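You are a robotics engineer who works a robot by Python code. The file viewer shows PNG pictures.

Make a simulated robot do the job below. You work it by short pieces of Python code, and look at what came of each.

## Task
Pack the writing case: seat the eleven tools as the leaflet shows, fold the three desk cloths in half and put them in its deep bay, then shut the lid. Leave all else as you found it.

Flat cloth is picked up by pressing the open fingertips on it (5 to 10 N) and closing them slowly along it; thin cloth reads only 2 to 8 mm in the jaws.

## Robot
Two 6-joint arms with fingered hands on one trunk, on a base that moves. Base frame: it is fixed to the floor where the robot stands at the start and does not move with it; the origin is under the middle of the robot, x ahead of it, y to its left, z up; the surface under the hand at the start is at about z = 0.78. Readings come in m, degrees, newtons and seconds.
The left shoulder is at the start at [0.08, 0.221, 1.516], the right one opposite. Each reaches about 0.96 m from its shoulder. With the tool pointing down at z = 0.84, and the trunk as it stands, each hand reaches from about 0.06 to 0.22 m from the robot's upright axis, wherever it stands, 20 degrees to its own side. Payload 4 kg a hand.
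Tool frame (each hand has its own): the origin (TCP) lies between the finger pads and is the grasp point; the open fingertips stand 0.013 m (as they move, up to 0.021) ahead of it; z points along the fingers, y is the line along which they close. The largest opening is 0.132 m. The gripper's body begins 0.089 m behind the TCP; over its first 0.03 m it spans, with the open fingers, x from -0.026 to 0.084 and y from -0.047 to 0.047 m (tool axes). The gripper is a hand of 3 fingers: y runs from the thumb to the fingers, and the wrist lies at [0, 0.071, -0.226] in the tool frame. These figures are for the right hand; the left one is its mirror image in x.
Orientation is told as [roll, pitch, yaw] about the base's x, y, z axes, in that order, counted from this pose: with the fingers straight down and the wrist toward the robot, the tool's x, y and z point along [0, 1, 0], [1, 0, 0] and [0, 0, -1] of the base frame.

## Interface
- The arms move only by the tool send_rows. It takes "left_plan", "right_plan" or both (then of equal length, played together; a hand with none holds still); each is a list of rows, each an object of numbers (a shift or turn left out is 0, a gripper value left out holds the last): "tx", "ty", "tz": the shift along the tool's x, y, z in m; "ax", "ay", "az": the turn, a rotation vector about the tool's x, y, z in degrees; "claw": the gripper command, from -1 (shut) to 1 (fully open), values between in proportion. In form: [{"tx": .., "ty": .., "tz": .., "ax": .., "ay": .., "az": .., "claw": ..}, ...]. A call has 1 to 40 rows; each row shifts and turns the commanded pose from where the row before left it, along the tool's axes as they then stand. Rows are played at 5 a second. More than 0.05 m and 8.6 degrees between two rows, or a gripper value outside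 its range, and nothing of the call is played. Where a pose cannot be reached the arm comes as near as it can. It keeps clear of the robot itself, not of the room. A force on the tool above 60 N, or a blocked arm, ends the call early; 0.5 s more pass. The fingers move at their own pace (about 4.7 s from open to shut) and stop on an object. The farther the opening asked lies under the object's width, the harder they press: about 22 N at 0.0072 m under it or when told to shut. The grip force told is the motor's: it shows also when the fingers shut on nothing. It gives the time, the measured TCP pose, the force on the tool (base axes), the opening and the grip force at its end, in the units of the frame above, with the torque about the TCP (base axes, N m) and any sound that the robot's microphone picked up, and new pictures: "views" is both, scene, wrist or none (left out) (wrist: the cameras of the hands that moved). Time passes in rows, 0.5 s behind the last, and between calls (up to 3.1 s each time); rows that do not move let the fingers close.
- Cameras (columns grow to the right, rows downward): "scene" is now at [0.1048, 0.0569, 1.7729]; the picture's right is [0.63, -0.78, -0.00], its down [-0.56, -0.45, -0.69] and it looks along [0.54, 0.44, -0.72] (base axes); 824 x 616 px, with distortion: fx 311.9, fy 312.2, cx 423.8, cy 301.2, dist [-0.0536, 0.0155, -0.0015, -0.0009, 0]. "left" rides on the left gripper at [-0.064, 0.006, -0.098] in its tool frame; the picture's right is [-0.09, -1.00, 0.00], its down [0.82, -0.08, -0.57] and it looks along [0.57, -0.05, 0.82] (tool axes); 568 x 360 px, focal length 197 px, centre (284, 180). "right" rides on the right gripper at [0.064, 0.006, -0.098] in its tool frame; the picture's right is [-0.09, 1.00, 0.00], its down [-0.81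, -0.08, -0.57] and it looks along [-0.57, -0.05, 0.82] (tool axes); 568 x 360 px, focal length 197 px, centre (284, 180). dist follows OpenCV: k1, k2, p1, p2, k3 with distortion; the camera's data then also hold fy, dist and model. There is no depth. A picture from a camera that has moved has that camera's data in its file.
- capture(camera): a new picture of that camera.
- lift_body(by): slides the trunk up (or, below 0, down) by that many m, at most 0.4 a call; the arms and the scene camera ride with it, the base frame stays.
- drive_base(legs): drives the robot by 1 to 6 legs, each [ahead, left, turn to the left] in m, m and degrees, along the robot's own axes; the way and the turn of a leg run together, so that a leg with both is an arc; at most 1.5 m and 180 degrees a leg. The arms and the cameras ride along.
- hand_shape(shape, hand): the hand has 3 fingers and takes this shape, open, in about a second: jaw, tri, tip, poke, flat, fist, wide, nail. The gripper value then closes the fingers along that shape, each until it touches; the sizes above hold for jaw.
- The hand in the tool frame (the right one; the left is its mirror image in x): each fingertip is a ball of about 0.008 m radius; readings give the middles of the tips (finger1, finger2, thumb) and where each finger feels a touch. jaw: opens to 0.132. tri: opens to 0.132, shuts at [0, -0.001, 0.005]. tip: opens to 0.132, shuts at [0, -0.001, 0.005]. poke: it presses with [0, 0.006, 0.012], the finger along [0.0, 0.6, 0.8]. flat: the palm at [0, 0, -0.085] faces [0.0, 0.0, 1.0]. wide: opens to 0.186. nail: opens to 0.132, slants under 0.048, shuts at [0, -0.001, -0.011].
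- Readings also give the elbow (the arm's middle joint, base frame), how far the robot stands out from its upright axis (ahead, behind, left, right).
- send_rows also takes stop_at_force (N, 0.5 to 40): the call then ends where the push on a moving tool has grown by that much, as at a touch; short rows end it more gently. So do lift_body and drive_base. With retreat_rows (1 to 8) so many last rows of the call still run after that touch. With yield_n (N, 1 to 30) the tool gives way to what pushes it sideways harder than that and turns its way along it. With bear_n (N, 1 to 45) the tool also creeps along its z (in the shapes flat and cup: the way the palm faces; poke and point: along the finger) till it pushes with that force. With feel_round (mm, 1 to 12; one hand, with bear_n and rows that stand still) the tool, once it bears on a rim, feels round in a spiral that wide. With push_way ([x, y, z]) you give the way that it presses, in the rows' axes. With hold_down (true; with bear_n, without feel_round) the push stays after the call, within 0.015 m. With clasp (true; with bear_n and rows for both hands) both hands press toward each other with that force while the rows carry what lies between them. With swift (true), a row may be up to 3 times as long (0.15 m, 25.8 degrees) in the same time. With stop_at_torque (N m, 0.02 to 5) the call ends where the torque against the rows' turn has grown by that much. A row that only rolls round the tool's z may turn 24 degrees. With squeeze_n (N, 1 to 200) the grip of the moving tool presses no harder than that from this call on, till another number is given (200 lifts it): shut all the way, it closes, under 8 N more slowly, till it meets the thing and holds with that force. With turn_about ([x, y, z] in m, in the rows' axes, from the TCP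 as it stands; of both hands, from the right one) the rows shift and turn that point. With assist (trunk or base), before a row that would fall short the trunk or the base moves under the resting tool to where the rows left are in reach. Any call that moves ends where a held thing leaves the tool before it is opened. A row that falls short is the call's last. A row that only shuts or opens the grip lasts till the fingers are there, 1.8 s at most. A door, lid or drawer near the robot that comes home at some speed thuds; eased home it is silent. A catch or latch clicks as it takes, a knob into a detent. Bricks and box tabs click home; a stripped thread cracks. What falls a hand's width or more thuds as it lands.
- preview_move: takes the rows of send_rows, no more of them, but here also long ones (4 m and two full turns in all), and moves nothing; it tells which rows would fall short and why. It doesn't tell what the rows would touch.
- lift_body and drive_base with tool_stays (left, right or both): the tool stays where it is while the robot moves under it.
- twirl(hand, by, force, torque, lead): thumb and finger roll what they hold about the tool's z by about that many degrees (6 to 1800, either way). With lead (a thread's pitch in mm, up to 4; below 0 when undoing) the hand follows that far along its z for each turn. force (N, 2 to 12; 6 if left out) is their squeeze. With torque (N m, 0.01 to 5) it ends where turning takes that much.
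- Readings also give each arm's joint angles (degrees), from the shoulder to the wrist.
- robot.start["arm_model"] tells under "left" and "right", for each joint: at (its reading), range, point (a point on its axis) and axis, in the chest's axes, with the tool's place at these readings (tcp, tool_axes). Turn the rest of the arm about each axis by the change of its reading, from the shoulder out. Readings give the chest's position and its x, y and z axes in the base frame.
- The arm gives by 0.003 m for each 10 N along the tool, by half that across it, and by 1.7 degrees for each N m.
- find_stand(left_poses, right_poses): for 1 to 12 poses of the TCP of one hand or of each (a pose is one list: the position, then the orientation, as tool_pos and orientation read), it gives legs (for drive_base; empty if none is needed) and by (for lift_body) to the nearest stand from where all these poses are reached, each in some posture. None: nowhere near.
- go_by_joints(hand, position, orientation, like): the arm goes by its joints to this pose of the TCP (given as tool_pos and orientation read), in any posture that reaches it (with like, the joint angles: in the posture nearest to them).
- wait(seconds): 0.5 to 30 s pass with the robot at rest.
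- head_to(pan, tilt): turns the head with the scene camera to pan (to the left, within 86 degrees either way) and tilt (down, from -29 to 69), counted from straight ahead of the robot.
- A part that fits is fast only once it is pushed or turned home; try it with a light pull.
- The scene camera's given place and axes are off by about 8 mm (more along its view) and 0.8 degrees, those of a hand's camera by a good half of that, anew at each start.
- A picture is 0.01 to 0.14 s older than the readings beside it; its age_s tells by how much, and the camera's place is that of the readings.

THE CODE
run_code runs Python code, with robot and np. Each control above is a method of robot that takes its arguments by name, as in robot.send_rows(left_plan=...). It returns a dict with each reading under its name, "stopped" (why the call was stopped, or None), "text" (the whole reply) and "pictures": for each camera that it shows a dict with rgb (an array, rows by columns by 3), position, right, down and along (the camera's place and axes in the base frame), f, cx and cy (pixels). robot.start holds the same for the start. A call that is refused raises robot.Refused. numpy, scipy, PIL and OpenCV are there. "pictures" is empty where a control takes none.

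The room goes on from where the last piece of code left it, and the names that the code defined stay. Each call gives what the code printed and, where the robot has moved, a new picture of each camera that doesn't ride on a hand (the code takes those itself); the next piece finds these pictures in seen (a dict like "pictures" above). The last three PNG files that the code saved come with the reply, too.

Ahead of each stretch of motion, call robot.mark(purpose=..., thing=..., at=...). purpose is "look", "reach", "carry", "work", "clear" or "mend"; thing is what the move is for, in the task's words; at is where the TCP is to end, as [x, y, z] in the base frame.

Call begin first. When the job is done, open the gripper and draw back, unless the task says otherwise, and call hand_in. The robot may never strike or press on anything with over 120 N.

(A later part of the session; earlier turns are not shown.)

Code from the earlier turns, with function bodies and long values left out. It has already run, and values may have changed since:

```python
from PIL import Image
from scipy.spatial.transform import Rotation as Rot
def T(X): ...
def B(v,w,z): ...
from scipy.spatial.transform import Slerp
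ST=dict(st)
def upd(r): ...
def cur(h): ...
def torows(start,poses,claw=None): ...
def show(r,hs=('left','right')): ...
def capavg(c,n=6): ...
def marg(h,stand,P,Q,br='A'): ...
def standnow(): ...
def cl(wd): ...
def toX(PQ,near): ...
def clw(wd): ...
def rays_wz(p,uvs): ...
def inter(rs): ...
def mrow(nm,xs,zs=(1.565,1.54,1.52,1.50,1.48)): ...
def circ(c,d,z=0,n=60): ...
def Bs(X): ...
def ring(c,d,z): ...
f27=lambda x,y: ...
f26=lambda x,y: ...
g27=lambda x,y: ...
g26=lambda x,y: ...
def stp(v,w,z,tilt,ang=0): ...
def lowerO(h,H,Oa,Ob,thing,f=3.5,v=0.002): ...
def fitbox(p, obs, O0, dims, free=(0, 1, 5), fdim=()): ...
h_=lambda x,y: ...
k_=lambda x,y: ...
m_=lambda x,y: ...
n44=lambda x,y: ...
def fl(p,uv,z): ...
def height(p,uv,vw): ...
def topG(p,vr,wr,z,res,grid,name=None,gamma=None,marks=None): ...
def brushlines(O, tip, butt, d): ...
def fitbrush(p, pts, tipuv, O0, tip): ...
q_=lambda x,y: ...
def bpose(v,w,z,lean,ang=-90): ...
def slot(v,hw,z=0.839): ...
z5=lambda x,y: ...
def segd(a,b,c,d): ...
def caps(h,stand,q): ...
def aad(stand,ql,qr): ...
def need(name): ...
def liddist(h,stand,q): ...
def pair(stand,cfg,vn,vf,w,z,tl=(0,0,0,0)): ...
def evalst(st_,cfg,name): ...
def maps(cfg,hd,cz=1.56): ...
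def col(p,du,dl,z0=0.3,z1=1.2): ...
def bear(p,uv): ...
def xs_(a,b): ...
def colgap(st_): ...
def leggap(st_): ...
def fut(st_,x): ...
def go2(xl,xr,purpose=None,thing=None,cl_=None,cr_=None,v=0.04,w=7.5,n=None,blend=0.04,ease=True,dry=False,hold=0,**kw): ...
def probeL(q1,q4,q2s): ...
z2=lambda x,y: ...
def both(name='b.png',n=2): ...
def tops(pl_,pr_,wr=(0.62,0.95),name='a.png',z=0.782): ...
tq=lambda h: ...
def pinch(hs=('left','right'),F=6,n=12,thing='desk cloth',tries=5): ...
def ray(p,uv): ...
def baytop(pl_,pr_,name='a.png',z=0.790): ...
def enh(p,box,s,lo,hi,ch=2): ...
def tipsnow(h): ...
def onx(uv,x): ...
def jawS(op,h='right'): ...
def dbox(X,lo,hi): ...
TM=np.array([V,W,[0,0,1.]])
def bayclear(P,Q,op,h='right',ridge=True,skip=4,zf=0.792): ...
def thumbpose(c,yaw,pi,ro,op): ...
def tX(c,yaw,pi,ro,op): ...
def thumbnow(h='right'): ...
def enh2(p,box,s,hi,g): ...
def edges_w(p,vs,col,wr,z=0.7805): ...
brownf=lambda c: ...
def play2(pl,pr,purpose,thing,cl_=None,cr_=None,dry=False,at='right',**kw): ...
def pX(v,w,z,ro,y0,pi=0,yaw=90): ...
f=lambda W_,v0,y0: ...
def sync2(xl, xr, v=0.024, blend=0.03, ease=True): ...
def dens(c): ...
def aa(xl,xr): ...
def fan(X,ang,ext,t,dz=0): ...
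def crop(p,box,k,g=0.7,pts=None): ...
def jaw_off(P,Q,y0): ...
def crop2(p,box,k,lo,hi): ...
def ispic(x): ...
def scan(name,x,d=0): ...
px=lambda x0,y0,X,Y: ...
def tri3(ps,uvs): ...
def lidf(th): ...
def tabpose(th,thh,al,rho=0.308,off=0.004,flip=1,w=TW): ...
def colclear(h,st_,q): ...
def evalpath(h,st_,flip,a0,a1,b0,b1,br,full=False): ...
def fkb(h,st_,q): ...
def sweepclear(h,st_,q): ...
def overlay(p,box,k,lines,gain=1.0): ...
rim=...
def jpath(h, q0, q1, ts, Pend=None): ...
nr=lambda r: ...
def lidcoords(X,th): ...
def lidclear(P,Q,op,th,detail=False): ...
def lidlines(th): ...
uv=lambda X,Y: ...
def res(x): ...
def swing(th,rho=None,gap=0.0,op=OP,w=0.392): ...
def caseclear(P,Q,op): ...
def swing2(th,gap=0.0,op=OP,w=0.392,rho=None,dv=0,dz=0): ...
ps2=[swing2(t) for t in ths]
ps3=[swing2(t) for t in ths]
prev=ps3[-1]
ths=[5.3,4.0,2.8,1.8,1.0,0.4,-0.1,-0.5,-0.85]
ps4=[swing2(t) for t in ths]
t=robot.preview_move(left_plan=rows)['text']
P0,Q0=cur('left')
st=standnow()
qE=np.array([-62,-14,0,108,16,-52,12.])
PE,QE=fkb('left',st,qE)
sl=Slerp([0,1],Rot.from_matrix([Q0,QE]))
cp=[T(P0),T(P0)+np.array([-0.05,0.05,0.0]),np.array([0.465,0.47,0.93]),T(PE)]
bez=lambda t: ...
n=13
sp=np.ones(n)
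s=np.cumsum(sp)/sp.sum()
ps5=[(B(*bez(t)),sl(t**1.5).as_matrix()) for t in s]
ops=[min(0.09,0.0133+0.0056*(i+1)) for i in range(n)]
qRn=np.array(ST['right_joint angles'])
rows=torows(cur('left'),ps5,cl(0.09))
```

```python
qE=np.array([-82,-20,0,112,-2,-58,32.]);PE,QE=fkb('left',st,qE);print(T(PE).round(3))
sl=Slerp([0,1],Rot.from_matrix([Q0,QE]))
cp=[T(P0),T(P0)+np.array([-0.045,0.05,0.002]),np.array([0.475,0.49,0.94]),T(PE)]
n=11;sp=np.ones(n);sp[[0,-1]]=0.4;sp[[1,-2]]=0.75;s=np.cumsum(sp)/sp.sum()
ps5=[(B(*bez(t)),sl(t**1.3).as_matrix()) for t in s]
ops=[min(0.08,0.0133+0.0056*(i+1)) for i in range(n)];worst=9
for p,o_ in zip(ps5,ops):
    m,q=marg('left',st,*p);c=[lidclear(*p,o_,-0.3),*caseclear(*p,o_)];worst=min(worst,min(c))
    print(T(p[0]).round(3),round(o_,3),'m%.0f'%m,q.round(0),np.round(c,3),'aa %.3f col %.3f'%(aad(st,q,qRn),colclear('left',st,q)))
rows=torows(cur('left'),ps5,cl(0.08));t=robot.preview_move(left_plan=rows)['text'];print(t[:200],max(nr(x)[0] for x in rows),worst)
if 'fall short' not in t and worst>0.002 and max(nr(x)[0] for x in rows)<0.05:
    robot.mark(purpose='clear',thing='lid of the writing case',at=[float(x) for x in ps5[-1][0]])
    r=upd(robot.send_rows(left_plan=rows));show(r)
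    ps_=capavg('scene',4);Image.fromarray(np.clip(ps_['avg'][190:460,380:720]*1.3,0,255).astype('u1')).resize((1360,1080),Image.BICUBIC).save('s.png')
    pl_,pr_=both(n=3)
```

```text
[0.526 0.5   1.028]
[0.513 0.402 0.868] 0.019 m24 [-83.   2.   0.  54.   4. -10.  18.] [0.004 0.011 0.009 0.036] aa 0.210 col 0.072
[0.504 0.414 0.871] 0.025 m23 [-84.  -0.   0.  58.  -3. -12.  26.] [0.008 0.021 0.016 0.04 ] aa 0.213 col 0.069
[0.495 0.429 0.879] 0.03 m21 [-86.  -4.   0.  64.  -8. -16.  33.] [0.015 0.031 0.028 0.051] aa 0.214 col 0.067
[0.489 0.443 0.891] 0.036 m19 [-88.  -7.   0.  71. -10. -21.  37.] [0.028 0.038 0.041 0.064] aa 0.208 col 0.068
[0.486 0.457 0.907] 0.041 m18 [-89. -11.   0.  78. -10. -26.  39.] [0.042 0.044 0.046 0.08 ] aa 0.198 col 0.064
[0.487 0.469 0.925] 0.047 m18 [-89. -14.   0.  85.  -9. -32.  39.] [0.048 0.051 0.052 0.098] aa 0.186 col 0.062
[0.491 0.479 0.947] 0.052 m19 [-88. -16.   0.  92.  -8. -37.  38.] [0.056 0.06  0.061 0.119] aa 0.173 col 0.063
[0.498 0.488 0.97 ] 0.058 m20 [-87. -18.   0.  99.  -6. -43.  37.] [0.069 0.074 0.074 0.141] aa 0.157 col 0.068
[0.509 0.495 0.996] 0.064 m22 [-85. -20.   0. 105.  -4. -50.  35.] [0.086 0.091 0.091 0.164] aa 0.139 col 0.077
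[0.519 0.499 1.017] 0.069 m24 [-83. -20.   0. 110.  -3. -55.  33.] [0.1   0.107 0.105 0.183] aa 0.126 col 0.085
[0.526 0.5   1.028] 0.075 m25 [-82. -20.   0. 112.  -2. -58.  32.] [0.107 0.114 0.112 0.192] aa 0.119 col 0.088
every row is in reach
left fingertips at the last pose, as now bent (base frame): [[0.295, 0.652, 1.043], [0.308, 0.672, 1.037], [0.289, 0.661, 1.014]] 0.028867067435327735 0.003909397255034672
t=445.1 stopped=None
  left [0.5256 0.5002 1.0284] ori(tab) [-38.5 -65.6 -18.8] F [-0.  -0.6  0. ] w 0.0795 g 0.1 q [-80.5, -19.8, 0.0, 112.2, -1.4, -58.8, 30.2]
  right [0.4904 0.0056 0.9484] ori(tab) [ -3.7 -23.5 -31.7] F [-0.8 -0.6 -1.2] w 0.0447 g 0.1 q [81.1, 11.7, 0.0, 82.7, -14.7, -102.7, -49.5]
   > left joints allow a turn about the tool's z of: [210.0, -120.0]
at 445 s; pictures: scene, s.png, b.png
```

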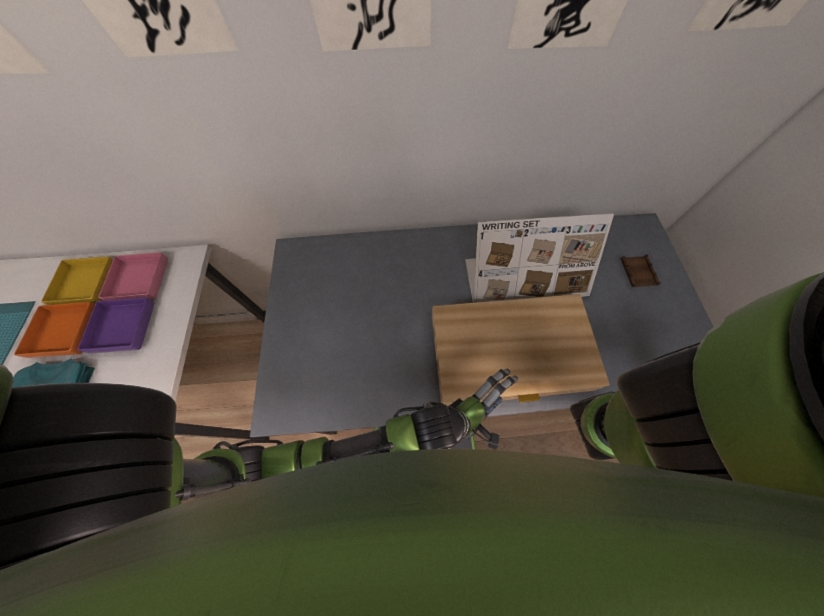

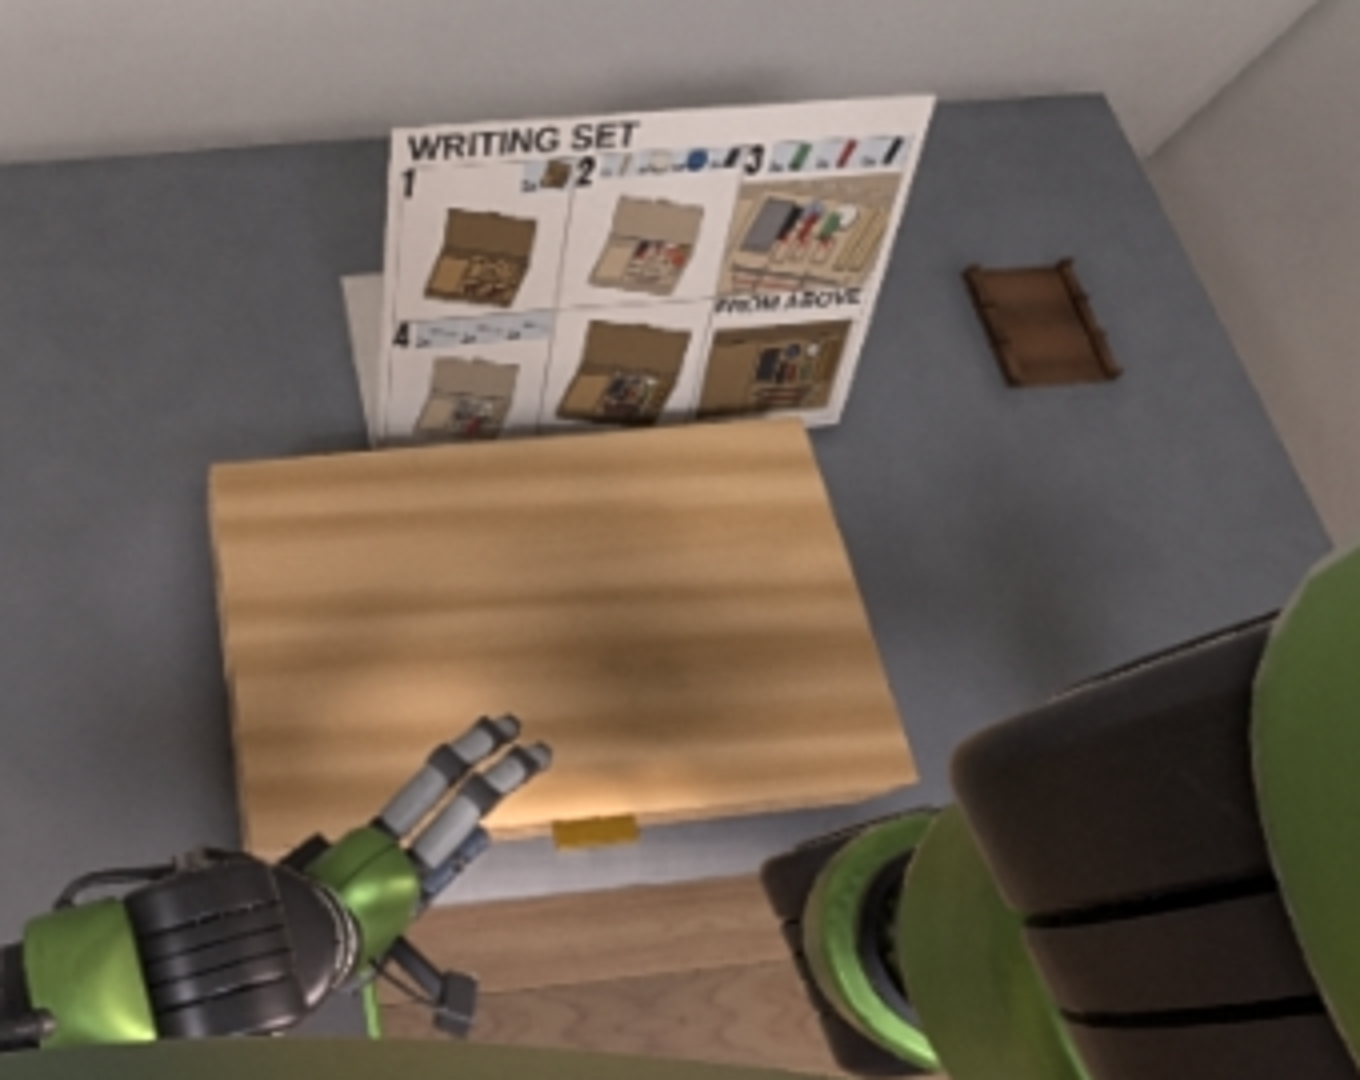

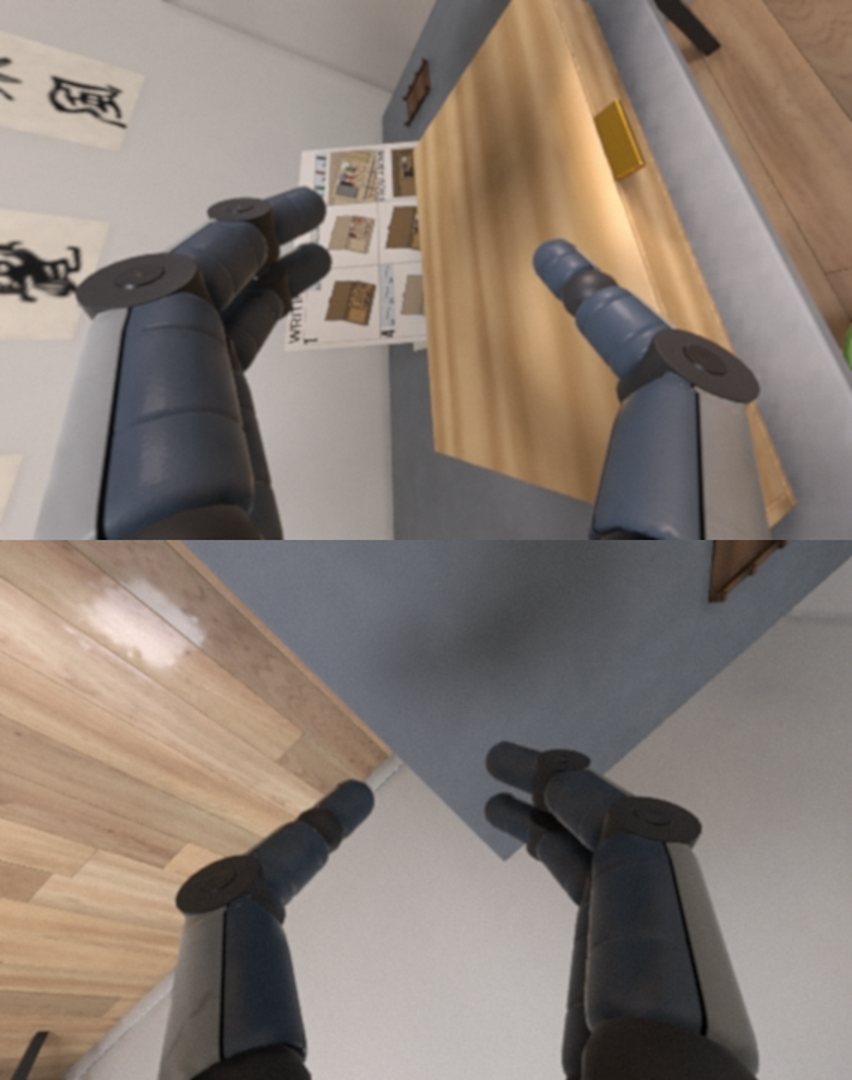

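Request:
hand_in()

```text
Handed in.
```

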